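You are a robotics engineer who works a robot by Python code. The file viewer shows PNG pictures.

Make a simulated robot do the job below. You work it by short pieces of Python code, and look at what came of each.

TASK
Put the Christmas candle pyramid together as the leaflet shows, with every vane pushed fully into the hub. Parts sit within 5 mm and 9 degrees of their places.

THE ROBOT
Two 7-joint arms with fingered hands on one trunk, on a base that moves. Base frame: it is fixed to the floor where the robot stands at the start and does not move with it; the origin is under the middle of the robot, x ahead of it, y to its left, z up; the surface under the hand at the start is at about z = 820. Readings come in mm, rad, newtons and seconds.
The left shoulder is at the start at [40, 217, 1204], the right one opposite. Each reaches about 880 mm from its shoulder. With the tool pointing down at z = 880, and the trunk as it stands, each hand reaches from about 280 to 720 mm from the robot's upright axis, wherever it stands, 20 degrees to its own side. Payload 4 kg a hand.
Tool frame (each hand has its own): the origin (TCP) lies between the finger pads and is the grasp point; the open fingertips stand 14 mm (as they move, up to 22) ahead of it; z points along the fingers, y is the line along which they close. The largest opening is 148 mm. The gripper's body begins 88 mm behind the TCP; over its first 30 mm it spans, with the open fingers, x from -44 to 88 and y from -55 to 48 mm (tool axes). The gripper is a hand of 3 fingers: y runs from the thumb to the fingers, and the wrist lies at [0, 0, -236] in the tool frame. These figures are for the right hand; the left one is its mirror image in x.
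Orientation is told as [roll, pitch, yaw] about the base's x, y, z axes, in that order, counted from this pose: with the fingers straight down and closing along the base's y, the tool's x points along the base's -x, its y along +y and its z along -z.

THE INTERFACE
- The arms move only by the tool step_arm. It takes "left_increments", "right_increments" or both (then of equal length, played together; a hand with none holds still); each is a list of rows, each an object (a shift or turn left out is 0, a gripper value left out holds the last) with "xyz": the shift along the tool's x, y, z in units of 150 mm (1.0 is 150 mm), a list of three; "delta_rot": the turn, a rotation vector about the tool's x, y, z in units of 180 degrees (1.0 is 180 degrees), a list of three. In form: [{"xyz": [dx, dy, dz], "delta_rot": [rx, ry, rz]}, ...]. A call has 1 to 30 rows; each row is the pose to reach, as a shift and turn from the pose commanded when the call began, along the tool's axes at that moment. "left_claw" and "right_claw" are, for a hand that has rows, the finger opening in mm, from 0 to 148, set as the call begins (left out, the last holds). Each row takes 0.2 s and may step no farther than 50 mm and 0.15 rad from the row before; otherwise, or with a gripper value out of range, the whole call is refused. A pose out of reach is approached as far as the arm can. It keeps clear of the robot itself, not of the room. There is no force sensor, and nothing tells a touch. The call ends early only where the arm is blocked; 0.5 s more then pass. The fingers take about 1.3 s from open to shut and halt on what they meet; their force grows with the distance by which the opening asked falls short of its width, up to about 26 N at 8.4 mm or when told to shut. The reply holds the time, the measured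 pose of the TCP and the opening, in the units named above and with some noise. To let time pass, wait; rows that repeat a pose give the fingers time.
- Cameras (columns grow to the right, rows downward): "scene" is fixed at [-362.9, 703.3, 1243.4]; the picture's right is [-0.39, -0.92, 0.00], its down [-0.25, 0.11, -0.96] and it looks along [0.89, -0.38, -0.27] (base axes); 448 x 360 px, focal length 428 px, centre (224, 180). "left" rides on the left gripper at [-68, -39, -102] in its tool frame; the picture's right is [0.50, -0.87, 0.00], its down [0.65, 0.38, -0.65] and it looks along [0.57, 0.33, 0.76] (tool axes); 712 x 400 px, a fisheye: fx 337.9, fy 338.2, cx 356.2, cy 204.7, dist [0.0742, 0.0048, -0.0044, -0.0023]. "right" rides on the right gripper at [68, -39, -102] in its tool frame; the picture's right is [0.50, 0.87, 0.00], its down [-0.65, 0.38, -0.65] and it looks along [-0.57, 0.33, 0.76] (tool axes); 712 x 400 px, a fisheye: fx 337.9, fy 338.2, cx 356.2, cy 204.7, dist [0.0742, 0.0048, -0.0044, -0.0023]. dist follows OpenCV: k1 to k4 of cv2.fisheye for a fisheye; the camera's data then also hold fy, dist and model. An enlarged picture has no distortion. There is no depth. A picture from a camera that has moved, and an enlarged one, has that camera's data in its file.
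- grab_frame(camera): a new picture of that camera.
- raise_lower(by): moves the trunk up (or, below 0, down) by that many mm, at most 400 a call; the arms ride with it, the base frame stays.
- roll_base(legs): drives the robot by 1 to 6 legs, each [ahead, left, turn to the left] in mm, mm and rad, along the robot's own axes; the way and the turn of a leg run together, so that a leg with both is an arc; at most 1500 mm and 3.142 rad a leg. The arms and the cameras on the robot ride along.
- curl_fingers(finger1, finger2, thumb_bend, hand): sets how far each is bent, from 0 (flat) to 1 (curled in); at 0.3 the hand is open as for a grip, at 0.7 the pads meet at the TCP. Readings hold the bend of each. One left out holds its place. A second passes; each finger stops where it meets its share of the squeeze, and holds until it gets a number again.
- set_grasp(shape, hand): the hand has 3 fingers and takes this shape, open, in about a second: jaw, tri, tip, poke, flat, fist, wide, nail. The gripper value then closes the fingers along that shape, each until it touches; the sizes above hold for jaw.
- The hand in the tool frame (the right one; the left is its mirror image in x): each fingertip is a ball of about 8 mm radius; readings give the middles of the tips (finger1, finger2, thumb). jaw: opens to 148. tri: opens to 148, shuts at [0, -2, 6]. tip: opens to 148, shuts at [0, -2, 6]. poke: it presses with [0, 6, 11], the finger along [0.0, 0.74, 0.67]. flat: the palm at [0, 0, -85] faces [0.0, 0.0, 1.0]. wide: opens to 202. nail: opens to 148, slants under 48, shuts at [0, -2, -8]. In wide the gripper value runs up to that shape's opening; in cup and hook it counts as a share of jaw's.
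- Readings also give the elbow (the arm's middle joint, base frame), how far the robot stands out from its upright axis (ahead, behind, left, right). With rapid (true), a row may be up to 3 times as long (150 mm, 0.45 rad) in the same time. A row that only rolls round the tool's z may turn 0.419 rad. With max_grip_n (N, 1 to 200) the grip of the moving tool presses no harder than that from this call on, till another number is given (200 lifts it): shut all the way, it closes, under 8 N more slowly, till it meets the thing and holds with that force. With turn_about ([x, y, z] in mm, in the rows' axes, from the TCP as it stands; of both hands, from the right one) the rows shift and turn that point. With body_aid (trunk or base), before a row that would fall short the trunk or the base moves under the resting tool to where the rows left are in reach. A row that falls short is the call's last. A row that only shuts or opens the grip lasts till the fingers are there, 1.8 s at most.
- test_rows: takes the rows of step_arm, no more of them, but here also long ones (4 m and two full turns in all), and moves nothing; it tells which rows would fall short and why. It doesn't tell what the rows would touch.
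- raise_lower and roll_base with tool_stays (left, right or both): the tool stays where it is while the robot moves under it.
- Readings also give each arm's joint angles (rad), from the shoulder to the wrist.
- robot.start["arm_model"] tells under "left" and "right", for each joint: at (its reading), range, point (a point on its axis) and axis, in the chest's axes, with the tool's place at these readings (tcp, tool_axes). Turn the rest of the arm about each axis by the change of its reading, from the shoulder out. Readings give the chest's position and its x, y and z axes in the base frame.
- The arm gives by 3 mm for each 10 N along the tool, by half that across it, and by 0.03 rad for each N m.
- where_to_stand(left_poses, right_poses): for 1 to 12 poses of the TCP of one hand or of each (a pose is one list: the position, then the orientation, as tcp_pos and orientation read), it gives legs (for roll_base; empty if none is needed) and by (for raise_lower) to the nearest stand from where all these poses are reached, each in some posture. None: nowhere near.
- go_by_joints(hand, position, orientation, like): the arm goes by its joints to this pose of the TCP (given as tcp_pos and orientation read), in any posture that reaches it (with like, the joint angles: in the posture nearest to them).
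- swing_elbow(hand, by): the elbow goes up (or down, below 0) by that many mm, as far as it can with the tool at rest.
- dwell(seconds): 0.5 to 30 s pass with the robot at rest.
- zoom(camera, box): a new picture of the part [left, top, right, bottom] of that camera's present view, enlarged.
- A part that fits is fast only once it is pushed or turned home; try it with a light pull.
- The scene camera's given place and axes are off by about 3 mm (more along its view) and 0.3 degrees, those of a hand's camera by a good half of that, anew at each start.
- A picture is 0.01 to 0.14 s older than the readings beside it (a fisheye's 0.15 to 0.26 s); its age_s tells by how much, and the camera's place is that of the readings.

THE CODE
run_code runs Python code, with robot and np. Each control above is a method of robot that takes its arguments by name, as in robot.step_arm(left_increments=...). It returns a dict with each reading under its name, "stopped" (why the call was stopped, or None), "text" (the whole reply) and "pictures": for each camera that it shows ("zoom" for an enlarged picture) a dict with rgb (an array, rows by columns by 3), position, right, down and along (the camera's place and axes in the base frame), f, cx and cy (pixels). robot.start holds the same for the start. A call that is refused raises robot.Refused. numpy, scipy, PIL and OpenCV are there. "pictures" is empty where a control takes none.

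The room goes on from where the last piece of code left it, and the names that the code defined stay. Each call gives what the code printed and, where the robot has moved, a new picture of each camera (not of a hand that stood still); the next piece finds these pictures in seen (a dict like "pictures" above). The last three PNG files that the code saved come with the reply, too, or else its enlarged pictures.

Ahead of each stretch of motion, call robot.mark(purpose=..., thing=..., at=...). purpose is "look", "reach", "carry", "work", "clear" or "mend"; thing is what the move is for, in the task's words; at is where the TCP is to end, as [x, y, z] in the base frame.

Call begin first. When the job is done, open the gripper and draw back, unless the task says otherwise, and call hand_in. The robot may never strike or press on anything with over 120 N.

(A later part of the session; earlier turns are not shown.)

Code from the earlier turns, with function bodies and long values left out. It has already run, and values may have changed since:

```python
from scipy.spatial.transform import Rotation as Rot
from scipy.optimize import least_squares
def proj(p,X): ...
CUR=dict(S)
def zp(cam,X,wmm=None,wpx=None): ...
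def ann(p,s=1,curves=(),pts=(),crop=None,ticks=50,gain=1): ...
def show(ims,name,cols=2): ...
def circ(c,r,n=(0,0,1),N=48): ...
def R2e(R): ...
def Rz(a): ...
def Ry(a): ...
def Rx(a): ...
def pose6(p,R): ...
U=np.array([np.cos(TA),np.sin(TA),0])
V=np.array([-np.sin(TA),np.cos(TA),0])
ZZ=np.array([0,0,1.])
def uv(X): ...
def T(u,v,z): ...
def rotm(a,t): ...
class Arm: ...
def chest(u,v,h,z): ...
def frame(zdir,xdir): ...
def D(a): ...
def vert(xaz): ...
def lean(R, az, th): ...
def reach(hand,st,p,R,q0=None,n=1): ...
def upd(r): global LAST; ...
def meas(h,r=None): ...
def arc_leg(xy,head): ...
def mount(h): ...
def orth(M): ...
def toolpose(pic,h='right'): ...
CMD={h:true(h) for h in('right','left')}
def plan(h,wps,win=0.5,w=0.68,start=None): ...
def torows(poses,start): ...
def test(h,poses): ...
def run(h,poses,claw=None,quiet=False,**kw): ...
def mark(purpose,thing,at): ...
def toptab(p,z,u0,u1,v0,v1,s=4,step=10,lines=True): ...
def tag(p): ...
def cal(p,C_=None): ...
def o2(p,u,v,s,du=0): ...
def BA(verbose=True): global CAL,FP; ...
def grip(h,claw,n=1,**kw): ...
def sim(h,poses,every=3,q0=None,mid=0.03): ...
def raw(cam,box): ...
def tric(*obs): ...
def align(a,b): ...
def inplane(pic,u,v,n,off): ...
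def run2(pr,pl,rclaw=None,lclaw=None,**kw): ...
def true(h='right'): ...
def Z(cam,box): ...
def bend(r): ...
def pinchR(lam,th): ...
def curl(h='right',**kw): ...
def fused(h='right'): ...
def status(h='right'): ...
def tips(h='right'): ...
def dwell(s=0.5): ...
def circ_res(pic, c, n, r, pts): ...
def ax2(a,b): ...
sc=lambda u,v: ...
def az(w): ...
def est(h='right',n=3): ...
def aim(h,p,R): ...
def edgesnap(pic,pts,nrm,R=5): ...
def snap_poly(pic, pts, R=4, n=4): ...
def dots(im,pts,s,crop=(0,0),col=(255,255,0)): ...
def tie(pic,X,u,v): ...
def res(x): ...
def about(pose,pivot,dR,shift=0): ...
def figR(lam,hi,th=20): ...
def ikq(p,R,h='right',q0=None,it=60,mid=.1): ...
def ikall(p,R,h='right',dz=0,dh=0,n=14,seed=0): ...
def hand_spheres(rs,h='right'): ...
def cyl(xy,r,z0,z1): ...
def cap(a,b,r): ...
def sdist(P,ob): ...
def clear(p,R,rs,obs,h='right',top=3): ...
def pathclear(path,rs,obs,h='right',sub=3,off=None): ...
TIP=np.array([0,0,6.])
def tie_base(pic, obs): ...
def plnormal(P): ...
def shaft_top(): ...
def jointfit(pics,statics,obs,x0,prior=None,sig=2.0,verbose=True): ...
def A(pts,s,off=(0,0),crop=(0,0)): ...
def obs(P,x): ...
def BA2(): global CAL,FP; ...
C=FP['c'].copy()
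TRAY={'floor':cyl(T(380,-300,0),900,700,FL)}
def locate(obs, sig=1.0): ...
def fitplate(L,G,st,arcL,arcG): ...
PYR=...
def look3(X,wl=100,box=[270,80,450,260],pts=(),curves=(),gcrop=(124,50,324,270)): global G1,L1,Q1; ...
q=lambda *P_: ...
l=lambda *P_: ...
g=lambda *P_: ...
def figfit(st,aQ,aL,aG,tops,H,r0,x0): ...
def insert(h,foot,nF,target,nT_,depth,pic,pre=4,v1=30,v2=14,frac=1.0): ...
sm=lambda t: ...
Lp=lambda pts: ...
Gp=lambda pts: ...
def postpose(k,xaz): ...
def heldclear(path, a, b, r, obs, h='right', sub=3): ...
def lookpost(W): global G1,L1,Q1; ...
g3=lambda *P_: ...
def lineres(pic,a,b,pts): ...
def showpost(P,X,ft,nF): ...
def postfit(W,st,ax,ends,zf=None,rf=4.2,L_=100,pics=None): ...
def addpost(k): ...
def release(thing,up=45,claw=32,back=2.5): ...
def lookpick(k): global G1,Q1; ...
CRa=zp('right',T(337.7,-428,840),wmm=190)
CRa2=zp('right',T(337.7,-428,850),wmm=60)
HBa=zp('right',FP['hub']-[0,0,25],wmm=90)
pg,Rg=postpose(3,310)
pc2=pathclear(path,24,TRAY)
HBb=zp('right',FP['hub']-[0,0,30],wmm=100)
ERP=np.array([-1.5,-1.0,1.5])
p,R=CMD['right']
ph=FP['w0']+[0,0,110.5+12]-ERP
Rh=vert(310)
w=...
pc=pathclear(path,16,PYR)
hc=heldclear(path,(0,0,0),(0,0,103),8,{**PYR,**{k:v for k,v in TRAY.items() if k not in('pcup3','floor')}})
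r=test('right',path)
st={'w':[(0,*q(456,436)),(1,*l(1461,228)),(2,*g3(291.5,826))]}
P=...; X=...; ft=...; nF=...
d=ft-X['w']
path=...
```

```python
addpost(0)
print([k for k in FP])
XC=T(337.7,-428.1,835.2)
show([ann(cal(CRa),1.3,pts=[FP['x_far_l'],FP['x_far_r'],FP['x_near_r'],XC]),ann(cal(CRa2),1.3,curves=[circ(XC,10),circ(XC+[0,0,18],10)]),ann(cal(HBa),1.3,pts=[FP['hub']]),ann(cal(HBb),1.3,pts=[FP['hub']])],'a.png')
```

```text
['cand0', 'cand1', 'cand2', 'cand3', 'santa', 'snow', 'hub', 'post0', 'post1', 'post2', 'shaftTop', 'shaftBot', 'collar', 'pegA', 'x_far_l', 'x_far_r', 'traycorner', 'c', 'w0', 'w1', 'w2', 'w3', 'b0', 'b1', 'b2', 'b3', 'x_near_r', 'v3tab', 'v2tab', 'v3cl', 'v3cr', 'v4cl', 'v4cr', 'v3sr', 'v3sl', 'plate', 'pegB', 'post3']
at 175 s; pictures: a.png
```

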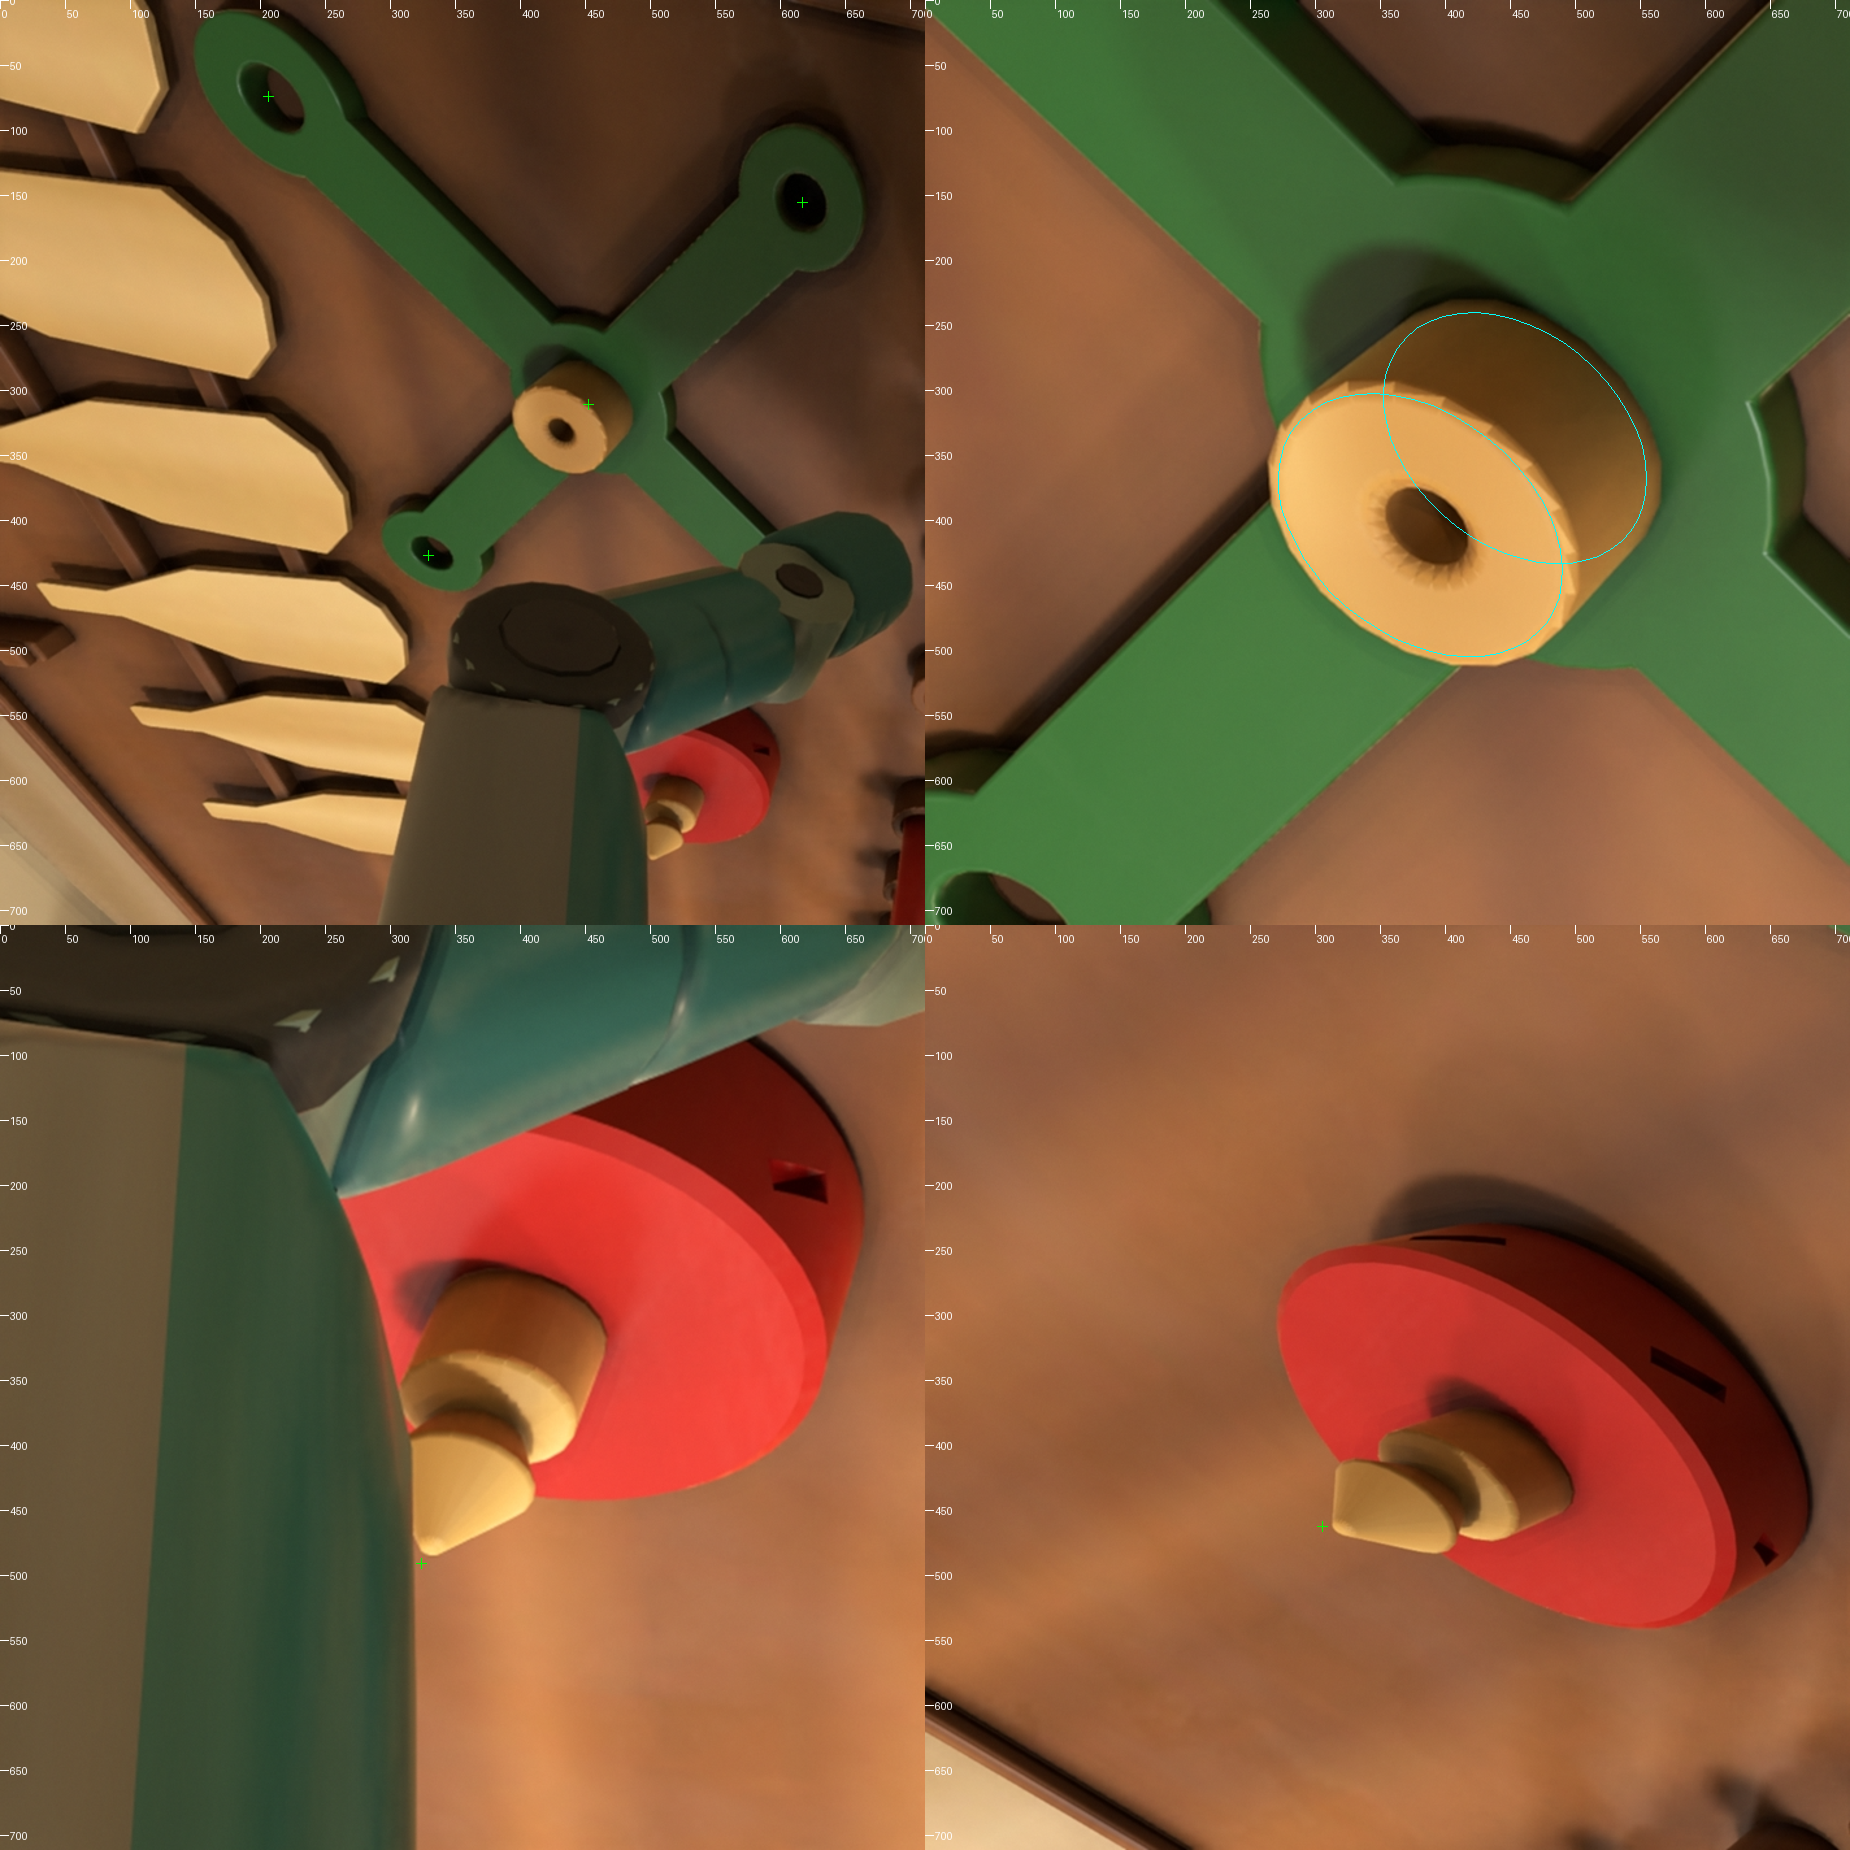

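```python
TRAY['xboss']=cyl(XC,11,835,853.5)
for a_ in (45,135): TRAY['xarm%d'%a_]=cap(XC-[0,0,9]+D(a_)*80,XC-[0,0,9]-D(a_)*80,9)
ERR=np.array([-1.7,-1.0,.6])
pg=XC+[0,0,11.5+6]-ERR; Rg=vert(239.5)
release('fourth post',claw=38)
w=[(T(250,-30,1003),vert(303),200),(T(300,-250,965),vert(265),240),(T(334,-405,915),Rg,240),(pg+[0,0,34],Rg,180),(pg+[0,0,14],Rg,100),(pg,Rg,50)]
path=plan('right',w,win=.45); pc=pathclear(path,27,PYR); pc2=pathclear(path,27,TRAY); print(len(path),pc[:3],pc2[:4])
r=test('right',path)
assert 'every row' in r['text'] and pc[0][0]>8 and pc2[0][0]>2
mark('reach','green cross',pg); run('right',path)
pt,Rt=fused(); tc=pt+Rt@TIP; print('tips centre - boss',(tc-XC).round(1))
Q1=Z('right',[270,80,450,260]); G1=zp('scene',XC+[0,0,10],wpx=75)
show([ann(cal(Q1),1.3,pts=[tc,XC+[0,0,18]],curves=[circ(XC+[0,0,18],11),circ(tc*[1,1,0]+[0,0,853.2],11)]),ann(cal(G1),2,pts=[tc,XC+[0,0,18]])],'a.png')
true('left'); GS=zp('scene',C+[0,0,150],wpx=100); LS=zp('left',C+[0,0,150],wmm=200)
show([ann(cal(GS),2.5,pts=[C+[0,0,194.6]]+[FP['w%d'%k]+[0,0,115] for k in range(4)]),ann(cal(LS),1.26,pts=[C+[0,0,194.6]]+[FP['w%d'%k]+[0,0,115] for k in range(4)])],'b.png',cols=1)
```

```text
16 [(17.8, 'ten0', 'f2t', 0), (27.3, 'shaft', 'f2m', 0), (27.9, 'post0', 'tht', 0)] [(4.4, 'xarm135', 'tht', 15), (4.7, 'xarm45', 'f1t', 15), (7.2, 'xboss', 'tht', 14), (13.6, 'floor', 'f1t', 15)]
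16 rows: every row is in reach
right fingertips at the last pose, as now bent (base frame): [[709.0, -275.0, 846.0], [721.0, -231.0, 847.0], [753.0, -264.0, 846.0]]
t=181.0 right uv=[ 337.89 -429.38] z=851.9 err=[-1.2  -2.2  -0.25] rot=[ 0.03 -0.01 -0.16] w=38.0 bend=[0.6, 0.6, 0.6] q=[0.899, 1.824, -1.452, 1.831, -1.873, 1.187, 1.014] elbow=[ 148. -579.],1237.9 chest=1194.0 stopped=None
tips centre - boss [ 0.5 -1.2 10.7]
at 181 s; pictures: scene, right, a.png, b.png
```

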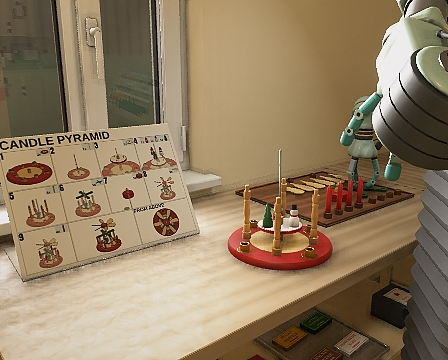

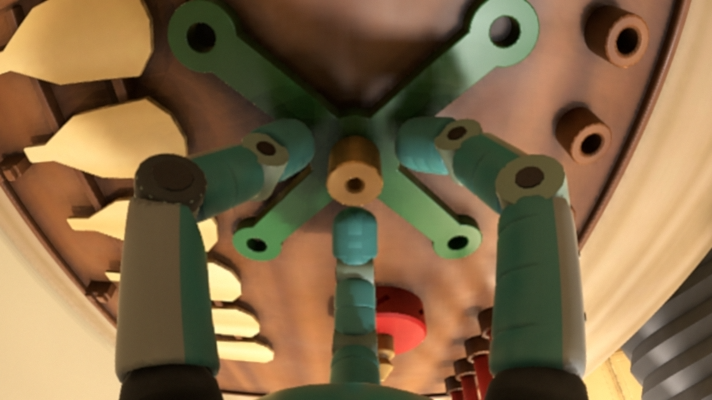

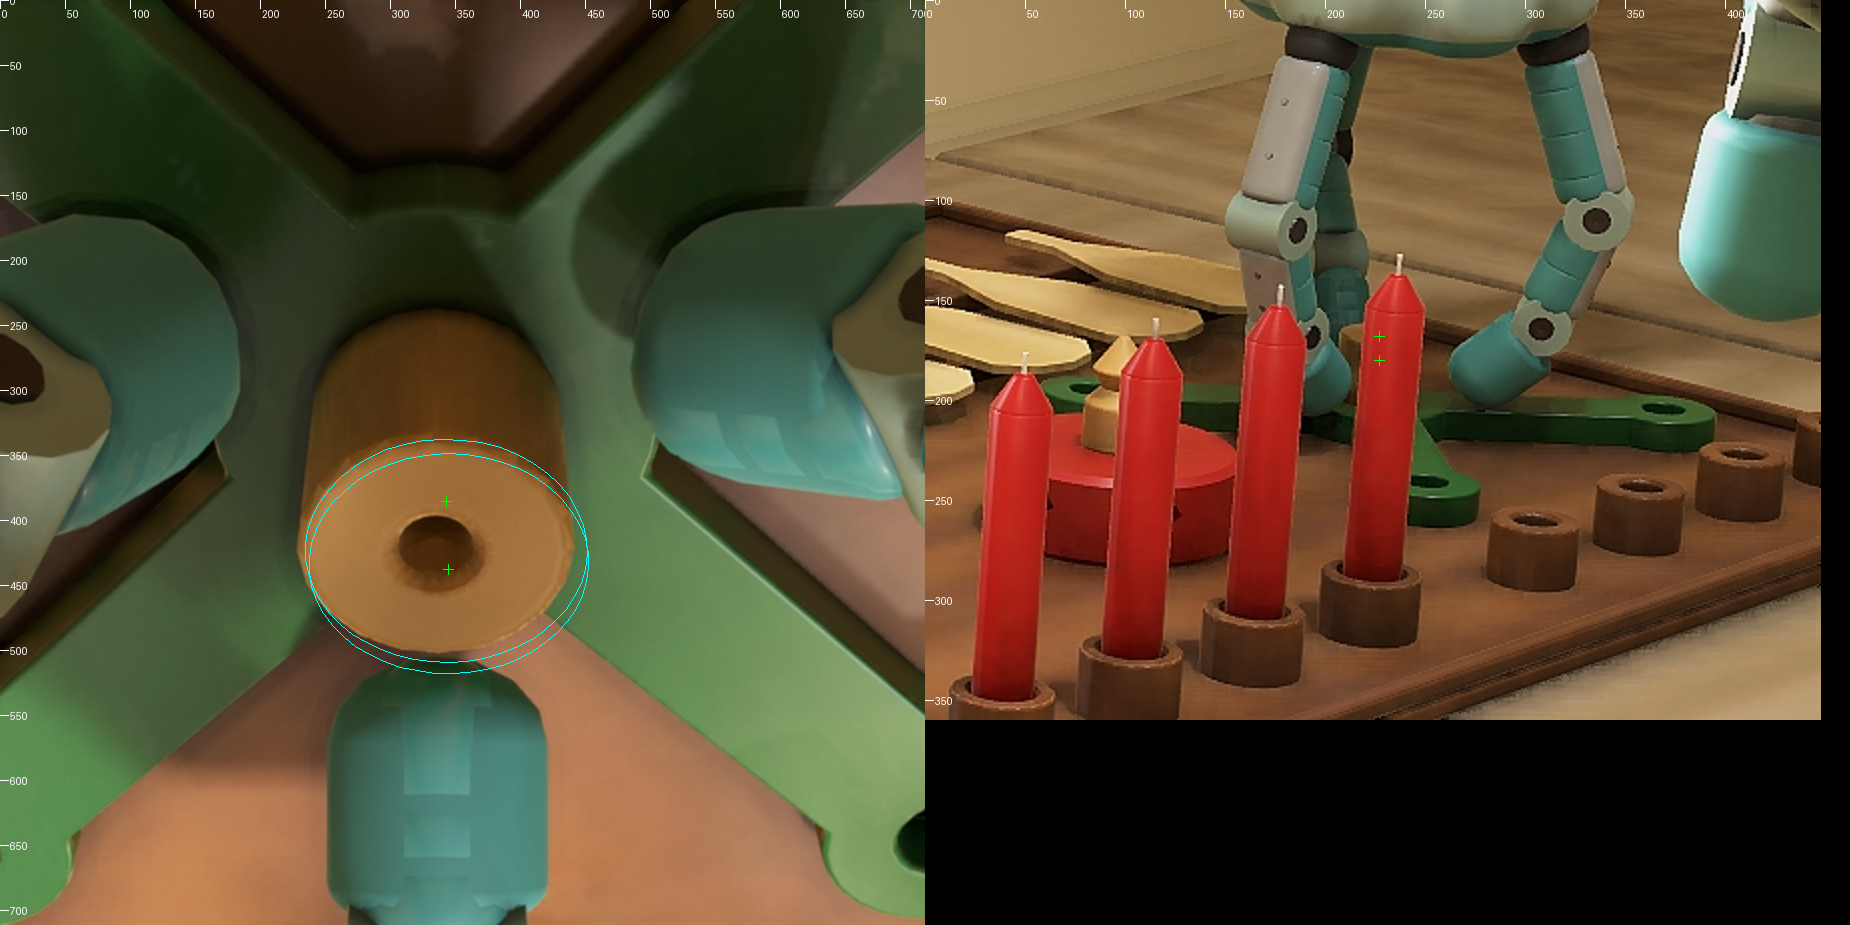

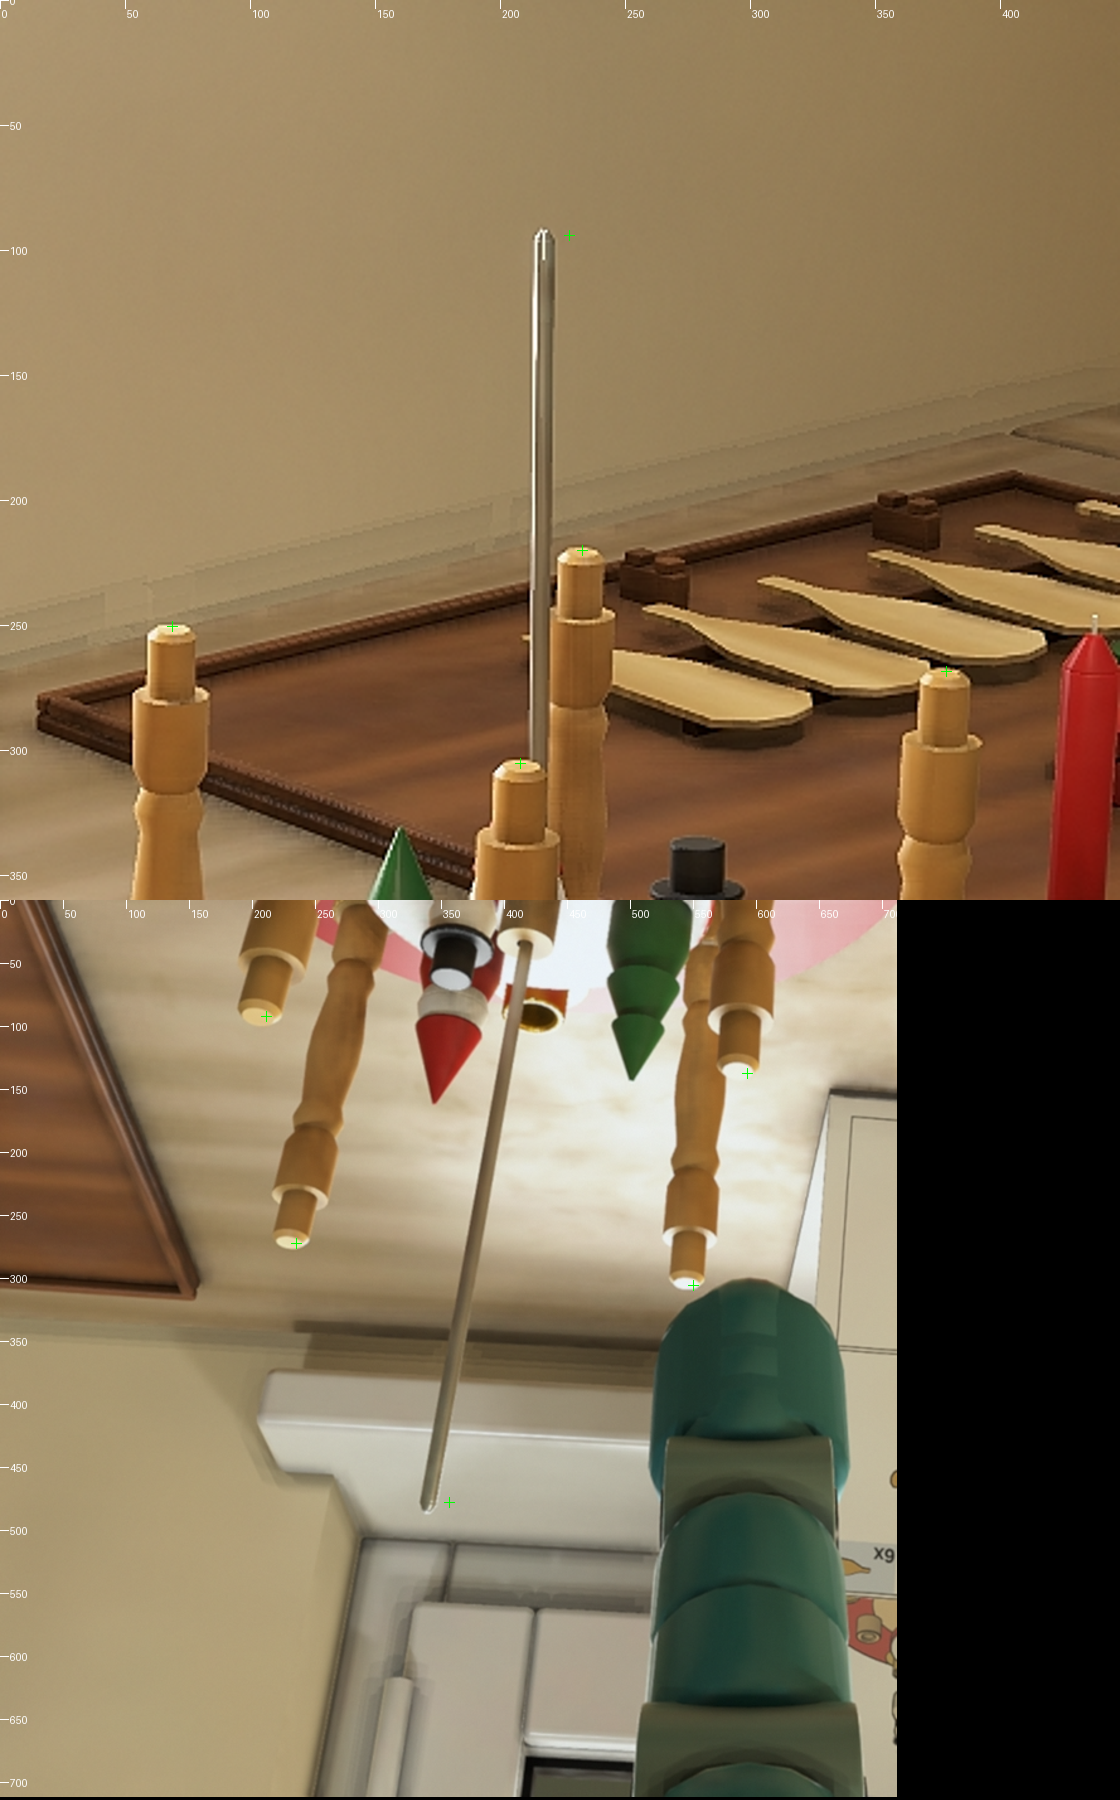

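```python
grip('right',0,max_grip_n=10)
def crosspics():
    pt,Rt=toolpose(CUR['right'])
    return [Z('right',b) for b in ([150,0,260,110],[450,0,560,110],[205,195,305,295],[410,195,510,295],[305,130,405,230])]
CX0=crosspics(); show([ann(cal(p_),.9) for p_ in CX0],'a.png',cols=3)
gs=lambda u,v:(u/2.5,v/2.5); ls=lambda u,v:(u/1.26,(v-900)/1.26)
stS={'top':[(0,*ls(428,1513)),(1,*gs(543,230))],'t0':[(0,*ls(291,1242)),(1,*gs(581,552))],'t1':[(0,*ls(686,1283)),(1,*gs(172,629))],'t2':[(0,*ls(737,1071)),(1,*gs(519,765))],'t3':[(0,*ls(259,1017)),(1,*gs(945,674))]}
def obsS(P,x): return []
PS,XS,_=jointfit([LS,GS],stS,obsS,np.zeros(0))
off=np.mean([XS['t%d'%k]-FP['w%d'%k] for k in range(4)],0); print('mean off',off)
for k in range(4): print(k,XS['t%d'%k]-FP['w%d'%k]-off)
STOP=XS['top']-off+[0,0,114.7]; print('shaft top',uv(STOP),STOP[2],STOP-C)
```

```text
t=182.4 right uv=[ 337.97 -429.41] z=851.6 err=[-1.11 -2.21 -0.45] rot=[ 0.    0.04 -0.16] w=19.5 bend=[0.66, 0.67, 0.64] q=[0.899, 1.824, -1.452, 1.831, -1.873, 1.185, 1.014] elbow=[ 148. -579.],1237.9 chest=1193.9 stopped=None
rms 0.67 max 2.2 shifts [-0.05 -0.05  0.15  0.05  0.05 -0.15]
mean off [  3.24  -1.57 113.38]
0 [-0.21  0.12  0.16]
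1 [ 0.1   0.18 -0.12]
2 [ 0.2  -0.12 -0.11]
3 [-0.09 -0.19  0.07]
shaft top [192.14  93.58] 1053.3184059985035 [ 11.64  -1.17 193.89]
at 182 s; pictures: scene, right, a.png
```

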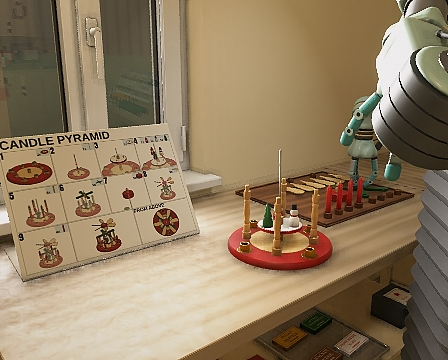

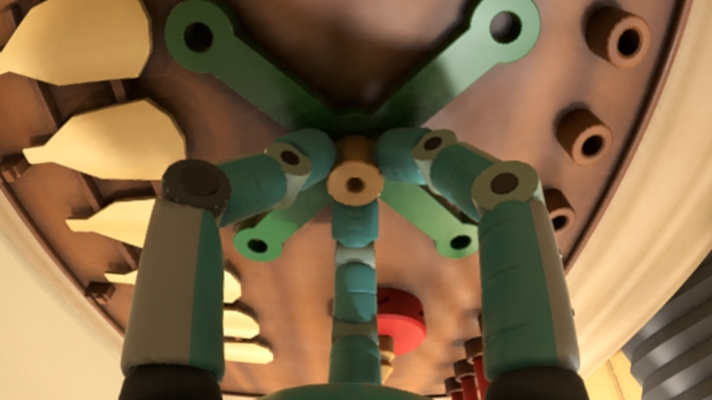

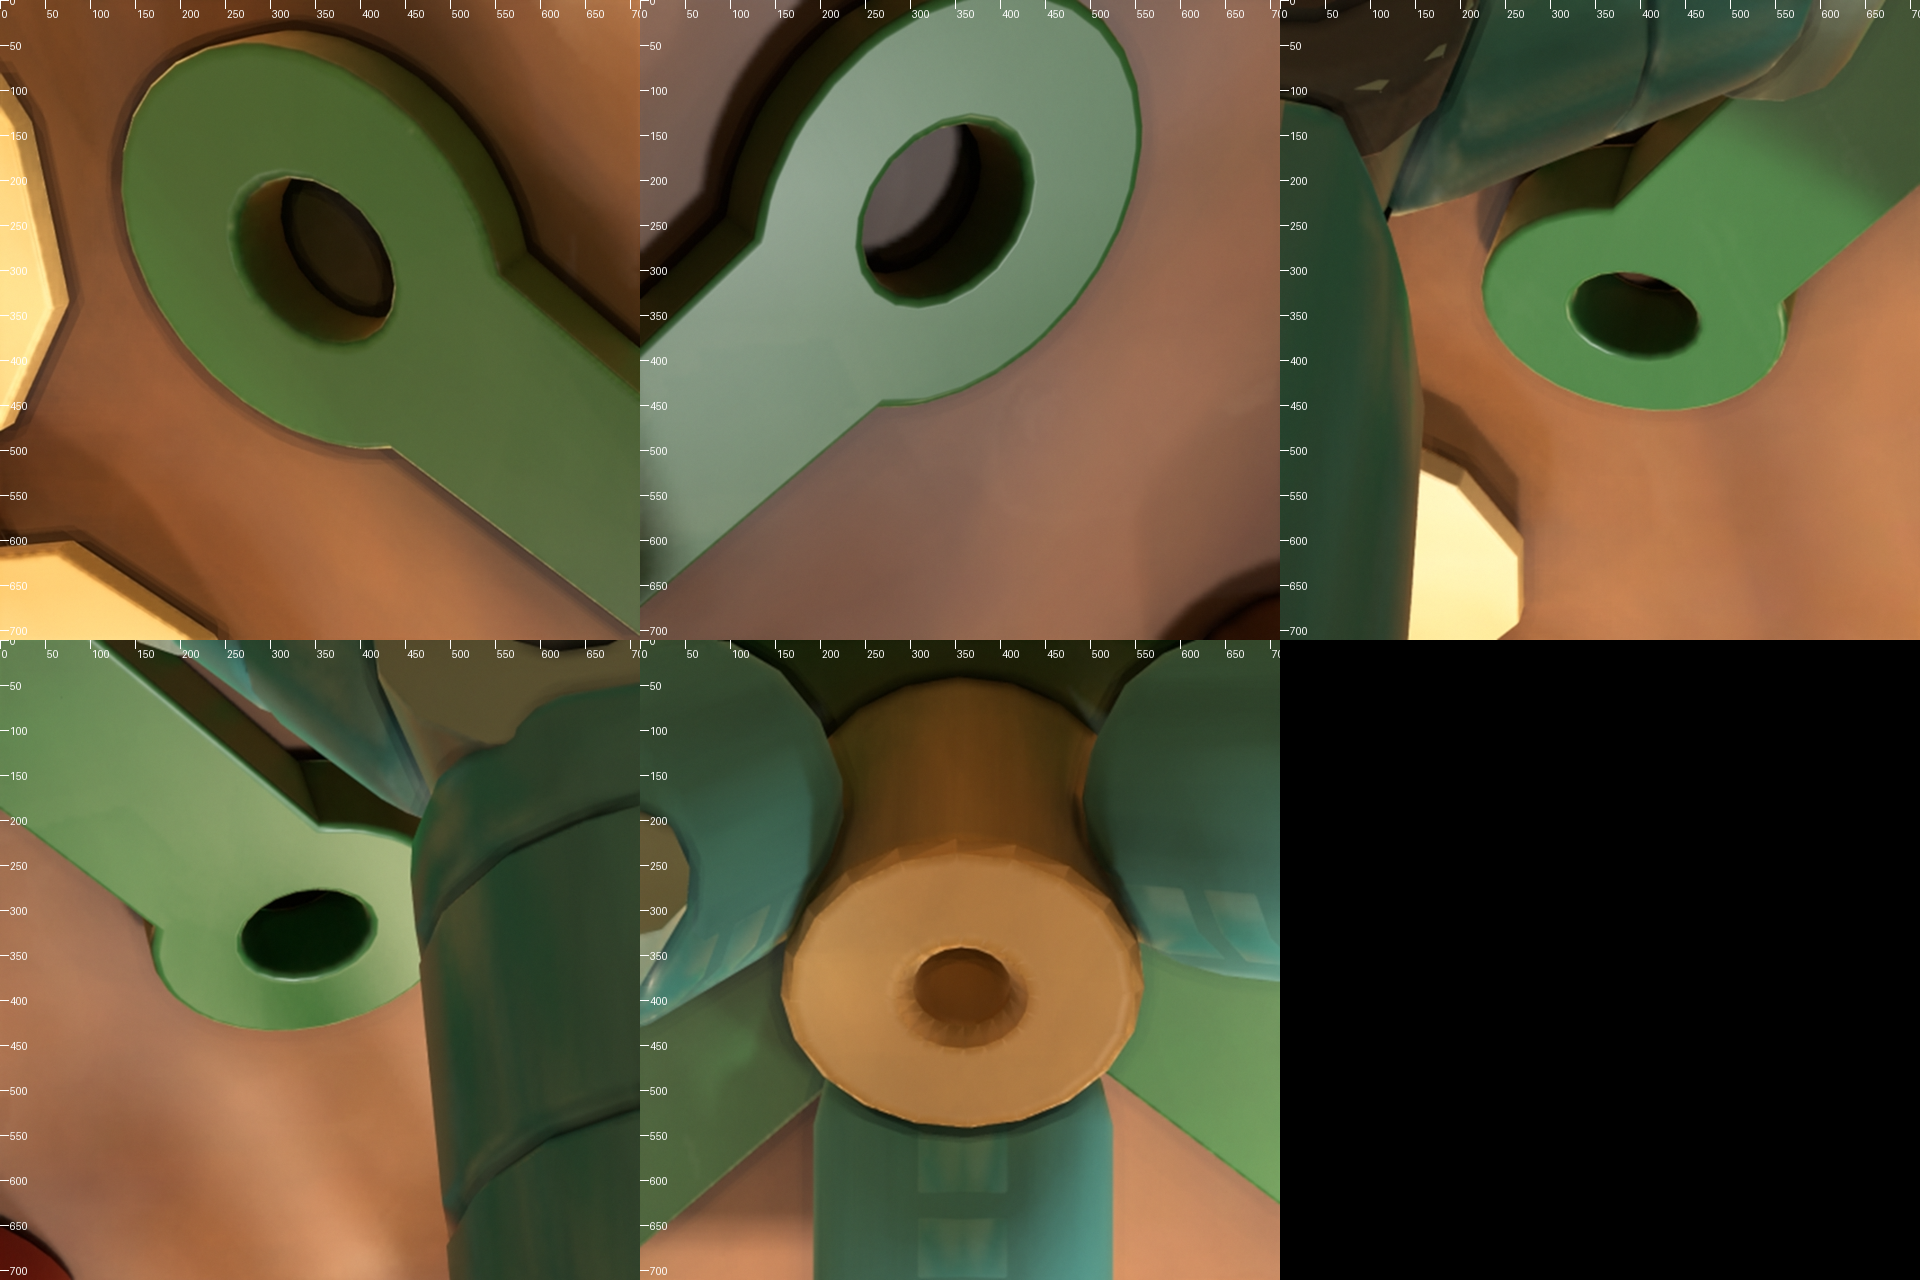

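```python
HAZ=[315,225,45,135]
def crosspose(pics,picks,x0=None,Rr=78.0,hb=18.0):
    # pose of the cross in the tool frame; model frame: origin top-face centre, z up
    Pc=[cal(p_) for p_ in pics]; pt,Rt=toolpose(pics[0])
    M=[np.r_[Rr*np.cos(np.radians(a)),Rr*np.sin(np.radians(a)),0] for a in HAZ]+[np.r_[0,0,hb]]
    R0_=(vert(239.5).T@np.c_[U,V,ZZ])
    def pose(x): return pt+Rt@x[:3],Rt@R0_@Rot.from_rotvec(x[3:6]).as_matrix()
    def res(x):
        c,Rc=pose(x); r=[]
        for i,(pc_,m,k) in enumerate(zip(Pc,M,picks)):
            if k is None: continue
            cen=c+Rc@(m if i<4 else np.r_[0,0,x[6]])
            e=proj(pc_,circ(cen,5.9 if i<4 else 4.2,Rc[:,2])); r+=list((e.min(0)+e.max(0))/2-k)
        return r+[(x[6]-hb)*3]
    s=least_squares(res,[0,0,17,0,0,0,hb]); c,Rc=pose(s.x)
    print('res',s.fun.round(1),'x',s.x[:3],np.degrees(s.x[3:6]),s.x[6]); return s.x,c,Rc
pk=[np.array(a)/.9 for a in [(312,258),(306,211),(354.5,316),(307.5,294.5),(320.5,356)]]
xc0,cc,Rc=crosspose(CX0,pk); print(uv(cc),cc[2],'normal',np.degrees(Rc[:2,2]),'yaw',az(Rc[:,0]))
```

```text
res [ 0.2  2.   0.8 -1.1 -1.3 -0.7 -0.7  0.8  0.5 -0.8  3.1] x [ 1.07 -0.78 17.68] [-0.13  0.21  1.17] 19.043964949554923
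[ 338.64 -430.4 ] 834.3174950124376 normal [0.19 0.18] yaw 1.0796154755418155
at 182 s; pictures: none, as the robot has not moved
```

```python
PYR['shaft']=cap(C,STOP,2.2)
def crossclear(path,x,obs):
    R0_=(vert(239.5).T@np.c_[U,V,ZZ])@Rot.from_rotvec(x[3:6]).as_matrix(); out=[]
    for a in (45,135):
        e=R0_@np.r_[np.cos(np.radians(a)),np.sin(np.radians(a)),0]; c=x[:3]+R0_@[0,0,-5]
        out+=heldclear(path,c+e*84,c-e*84,9,obs)
    return sorted(out)[:4]
ERP=np.array([-1.5,-0.8,1.3])
Rm_=(vert(239.5).T@np.c_[U,V,ZZ])@Rot.from_rotvec(xc0[3:6]).as_matrix()   # cross axes in tool frame
Rh=np.c_[D(-4.3),D(85.7),ZZ]@Rm_.T
ph=STOP+[0,0,20]-Rh@xc0[:3]-ERP
p,R=CMD['right']
w=[(p+[0,0,12],R,60),(p+[0,0,55],R,170),(T(332,-350,1000),R,230),(T(285,-130,1090),Rh,240),(T(225,30,1108),Rh,240),(ph+[0,0,10],Rh,170),(ph,Rh,50)]
path=plan('right',w,win=.5); print(len(path))
ob_={**PYR,**{k:v for k,v in TRAY.items() if k[0]!='x' and k!='floor'}}
print(crossclear(path,xc0,ob_)); sim('right',path,3); r=test('right',path)
```

```text
20
[(4.0, 'shaft', 19), (4.1, 'shaft', 19), (26.7, 'pcup3', 0), (29.5, 'pcup1', 0)]
0 [ 340. -428.] 855.0 [ 0.89  1.81 -1.43  1.81 -1.88  1.21  1.  ] e 0.0 elb [ 153. -579.] 1233.0 wr [ 340. -428.] 1090.0
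3 [ 338. -412.] 920.0 [ 0.89  1.86 -1.24  1.88 -1.9   1.44  0.95] e 0.0 elb [ 140. -585.] 1251.0 wr [ 338. -412.] 1156.0
6 [ 326. -324.] 1009.0 [ 0.83  1.72 -0.77  1.99 -2.08  1.95  1.02] e 0.0 elb [ 175. -559.] 1233.0 wr [ 326. -324.] 1244.0
9 [ 300. -200.] 1061.0 [ 1.21  1.27 -0.76  2.02 -2.67  2.76  0.91] e 0.0 elb [ 257. -446.] 1170.0 wr [ 299. -201.] 1297.0
12 [264. -74.] 1096.0 [ 1.55  0.94 -1.07  1.91 -2.62  2.76  1.22] e 0.0 elb [ 289. -321.] 1203.0 wr [263. -75.] 1332.0
15 [218.  44.] 1105.0 [ 1.63  0.61 -1.18  1.71 -2.54  2.62  1.47] e 0.0 elb [ 277. -203.] 1226.0 wr [217.  44.] 1341.0
18 [194.  95.] 1092.0 [ 1.65  0.48 -1.26  1.62 -2.45  2.48  1.61] e 0.0 elb [ 262. -158.] 1231.0 wr [193.  95.] 1327.0
19 [194.  95.] 1090.0 [ 1.66  0.49 -1.28  1.62 -2.42  2.44  1.64] e 0.0 elb [ 262. -160.] 1233.0 wr [193.  95.] 1325.0
20 rows: every row is in reach
right fingertips at the last pose, as now bent (base frame): [[444.0, 204.0, 1086.0], [455.0, 227.0, 1086.0], [473.0, 207.0, 1086.0]]
at 182 s; pictures: scene
```

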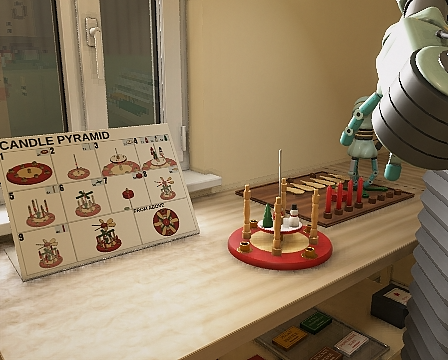

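```python
mark('carry','green cross',C*[1,1,0]+[0,0,982])
run('right',path)
CX1=crosspics(); true('left')
G1=zp('scene',STOP+[0,0,10],wpx=75); L1=zp('left',STOP+[0,0,10],wmm=100); Q1=Z('right',[300,30,420,150])
show([ann(cal(p_),.9) for p_ in CX1+[Q1]],'a.png',cols=3)
show([ann(cal(G1),2.6,pts=[STOP]),ann(cal(L1),1.3,pts=[STOP])],'b.png',cols=1)
```

```text
t=187.7 right uv=[192.79  93.99] z=1091.1 err=[-0.58 -1.47  1.39] rot=[ 0.28 -0.09  0.12] w=19.7 bend=[0.66, 0.67, 0.64] q=[1.667, 0.51, -1.295, 1.674, -2.367, 2.393, 1.703] elbow=[ 269. -165.],1241.1 chest=1201.1 stopped=None
at 188 s; pictures: scene, right, a.png, b.png
```

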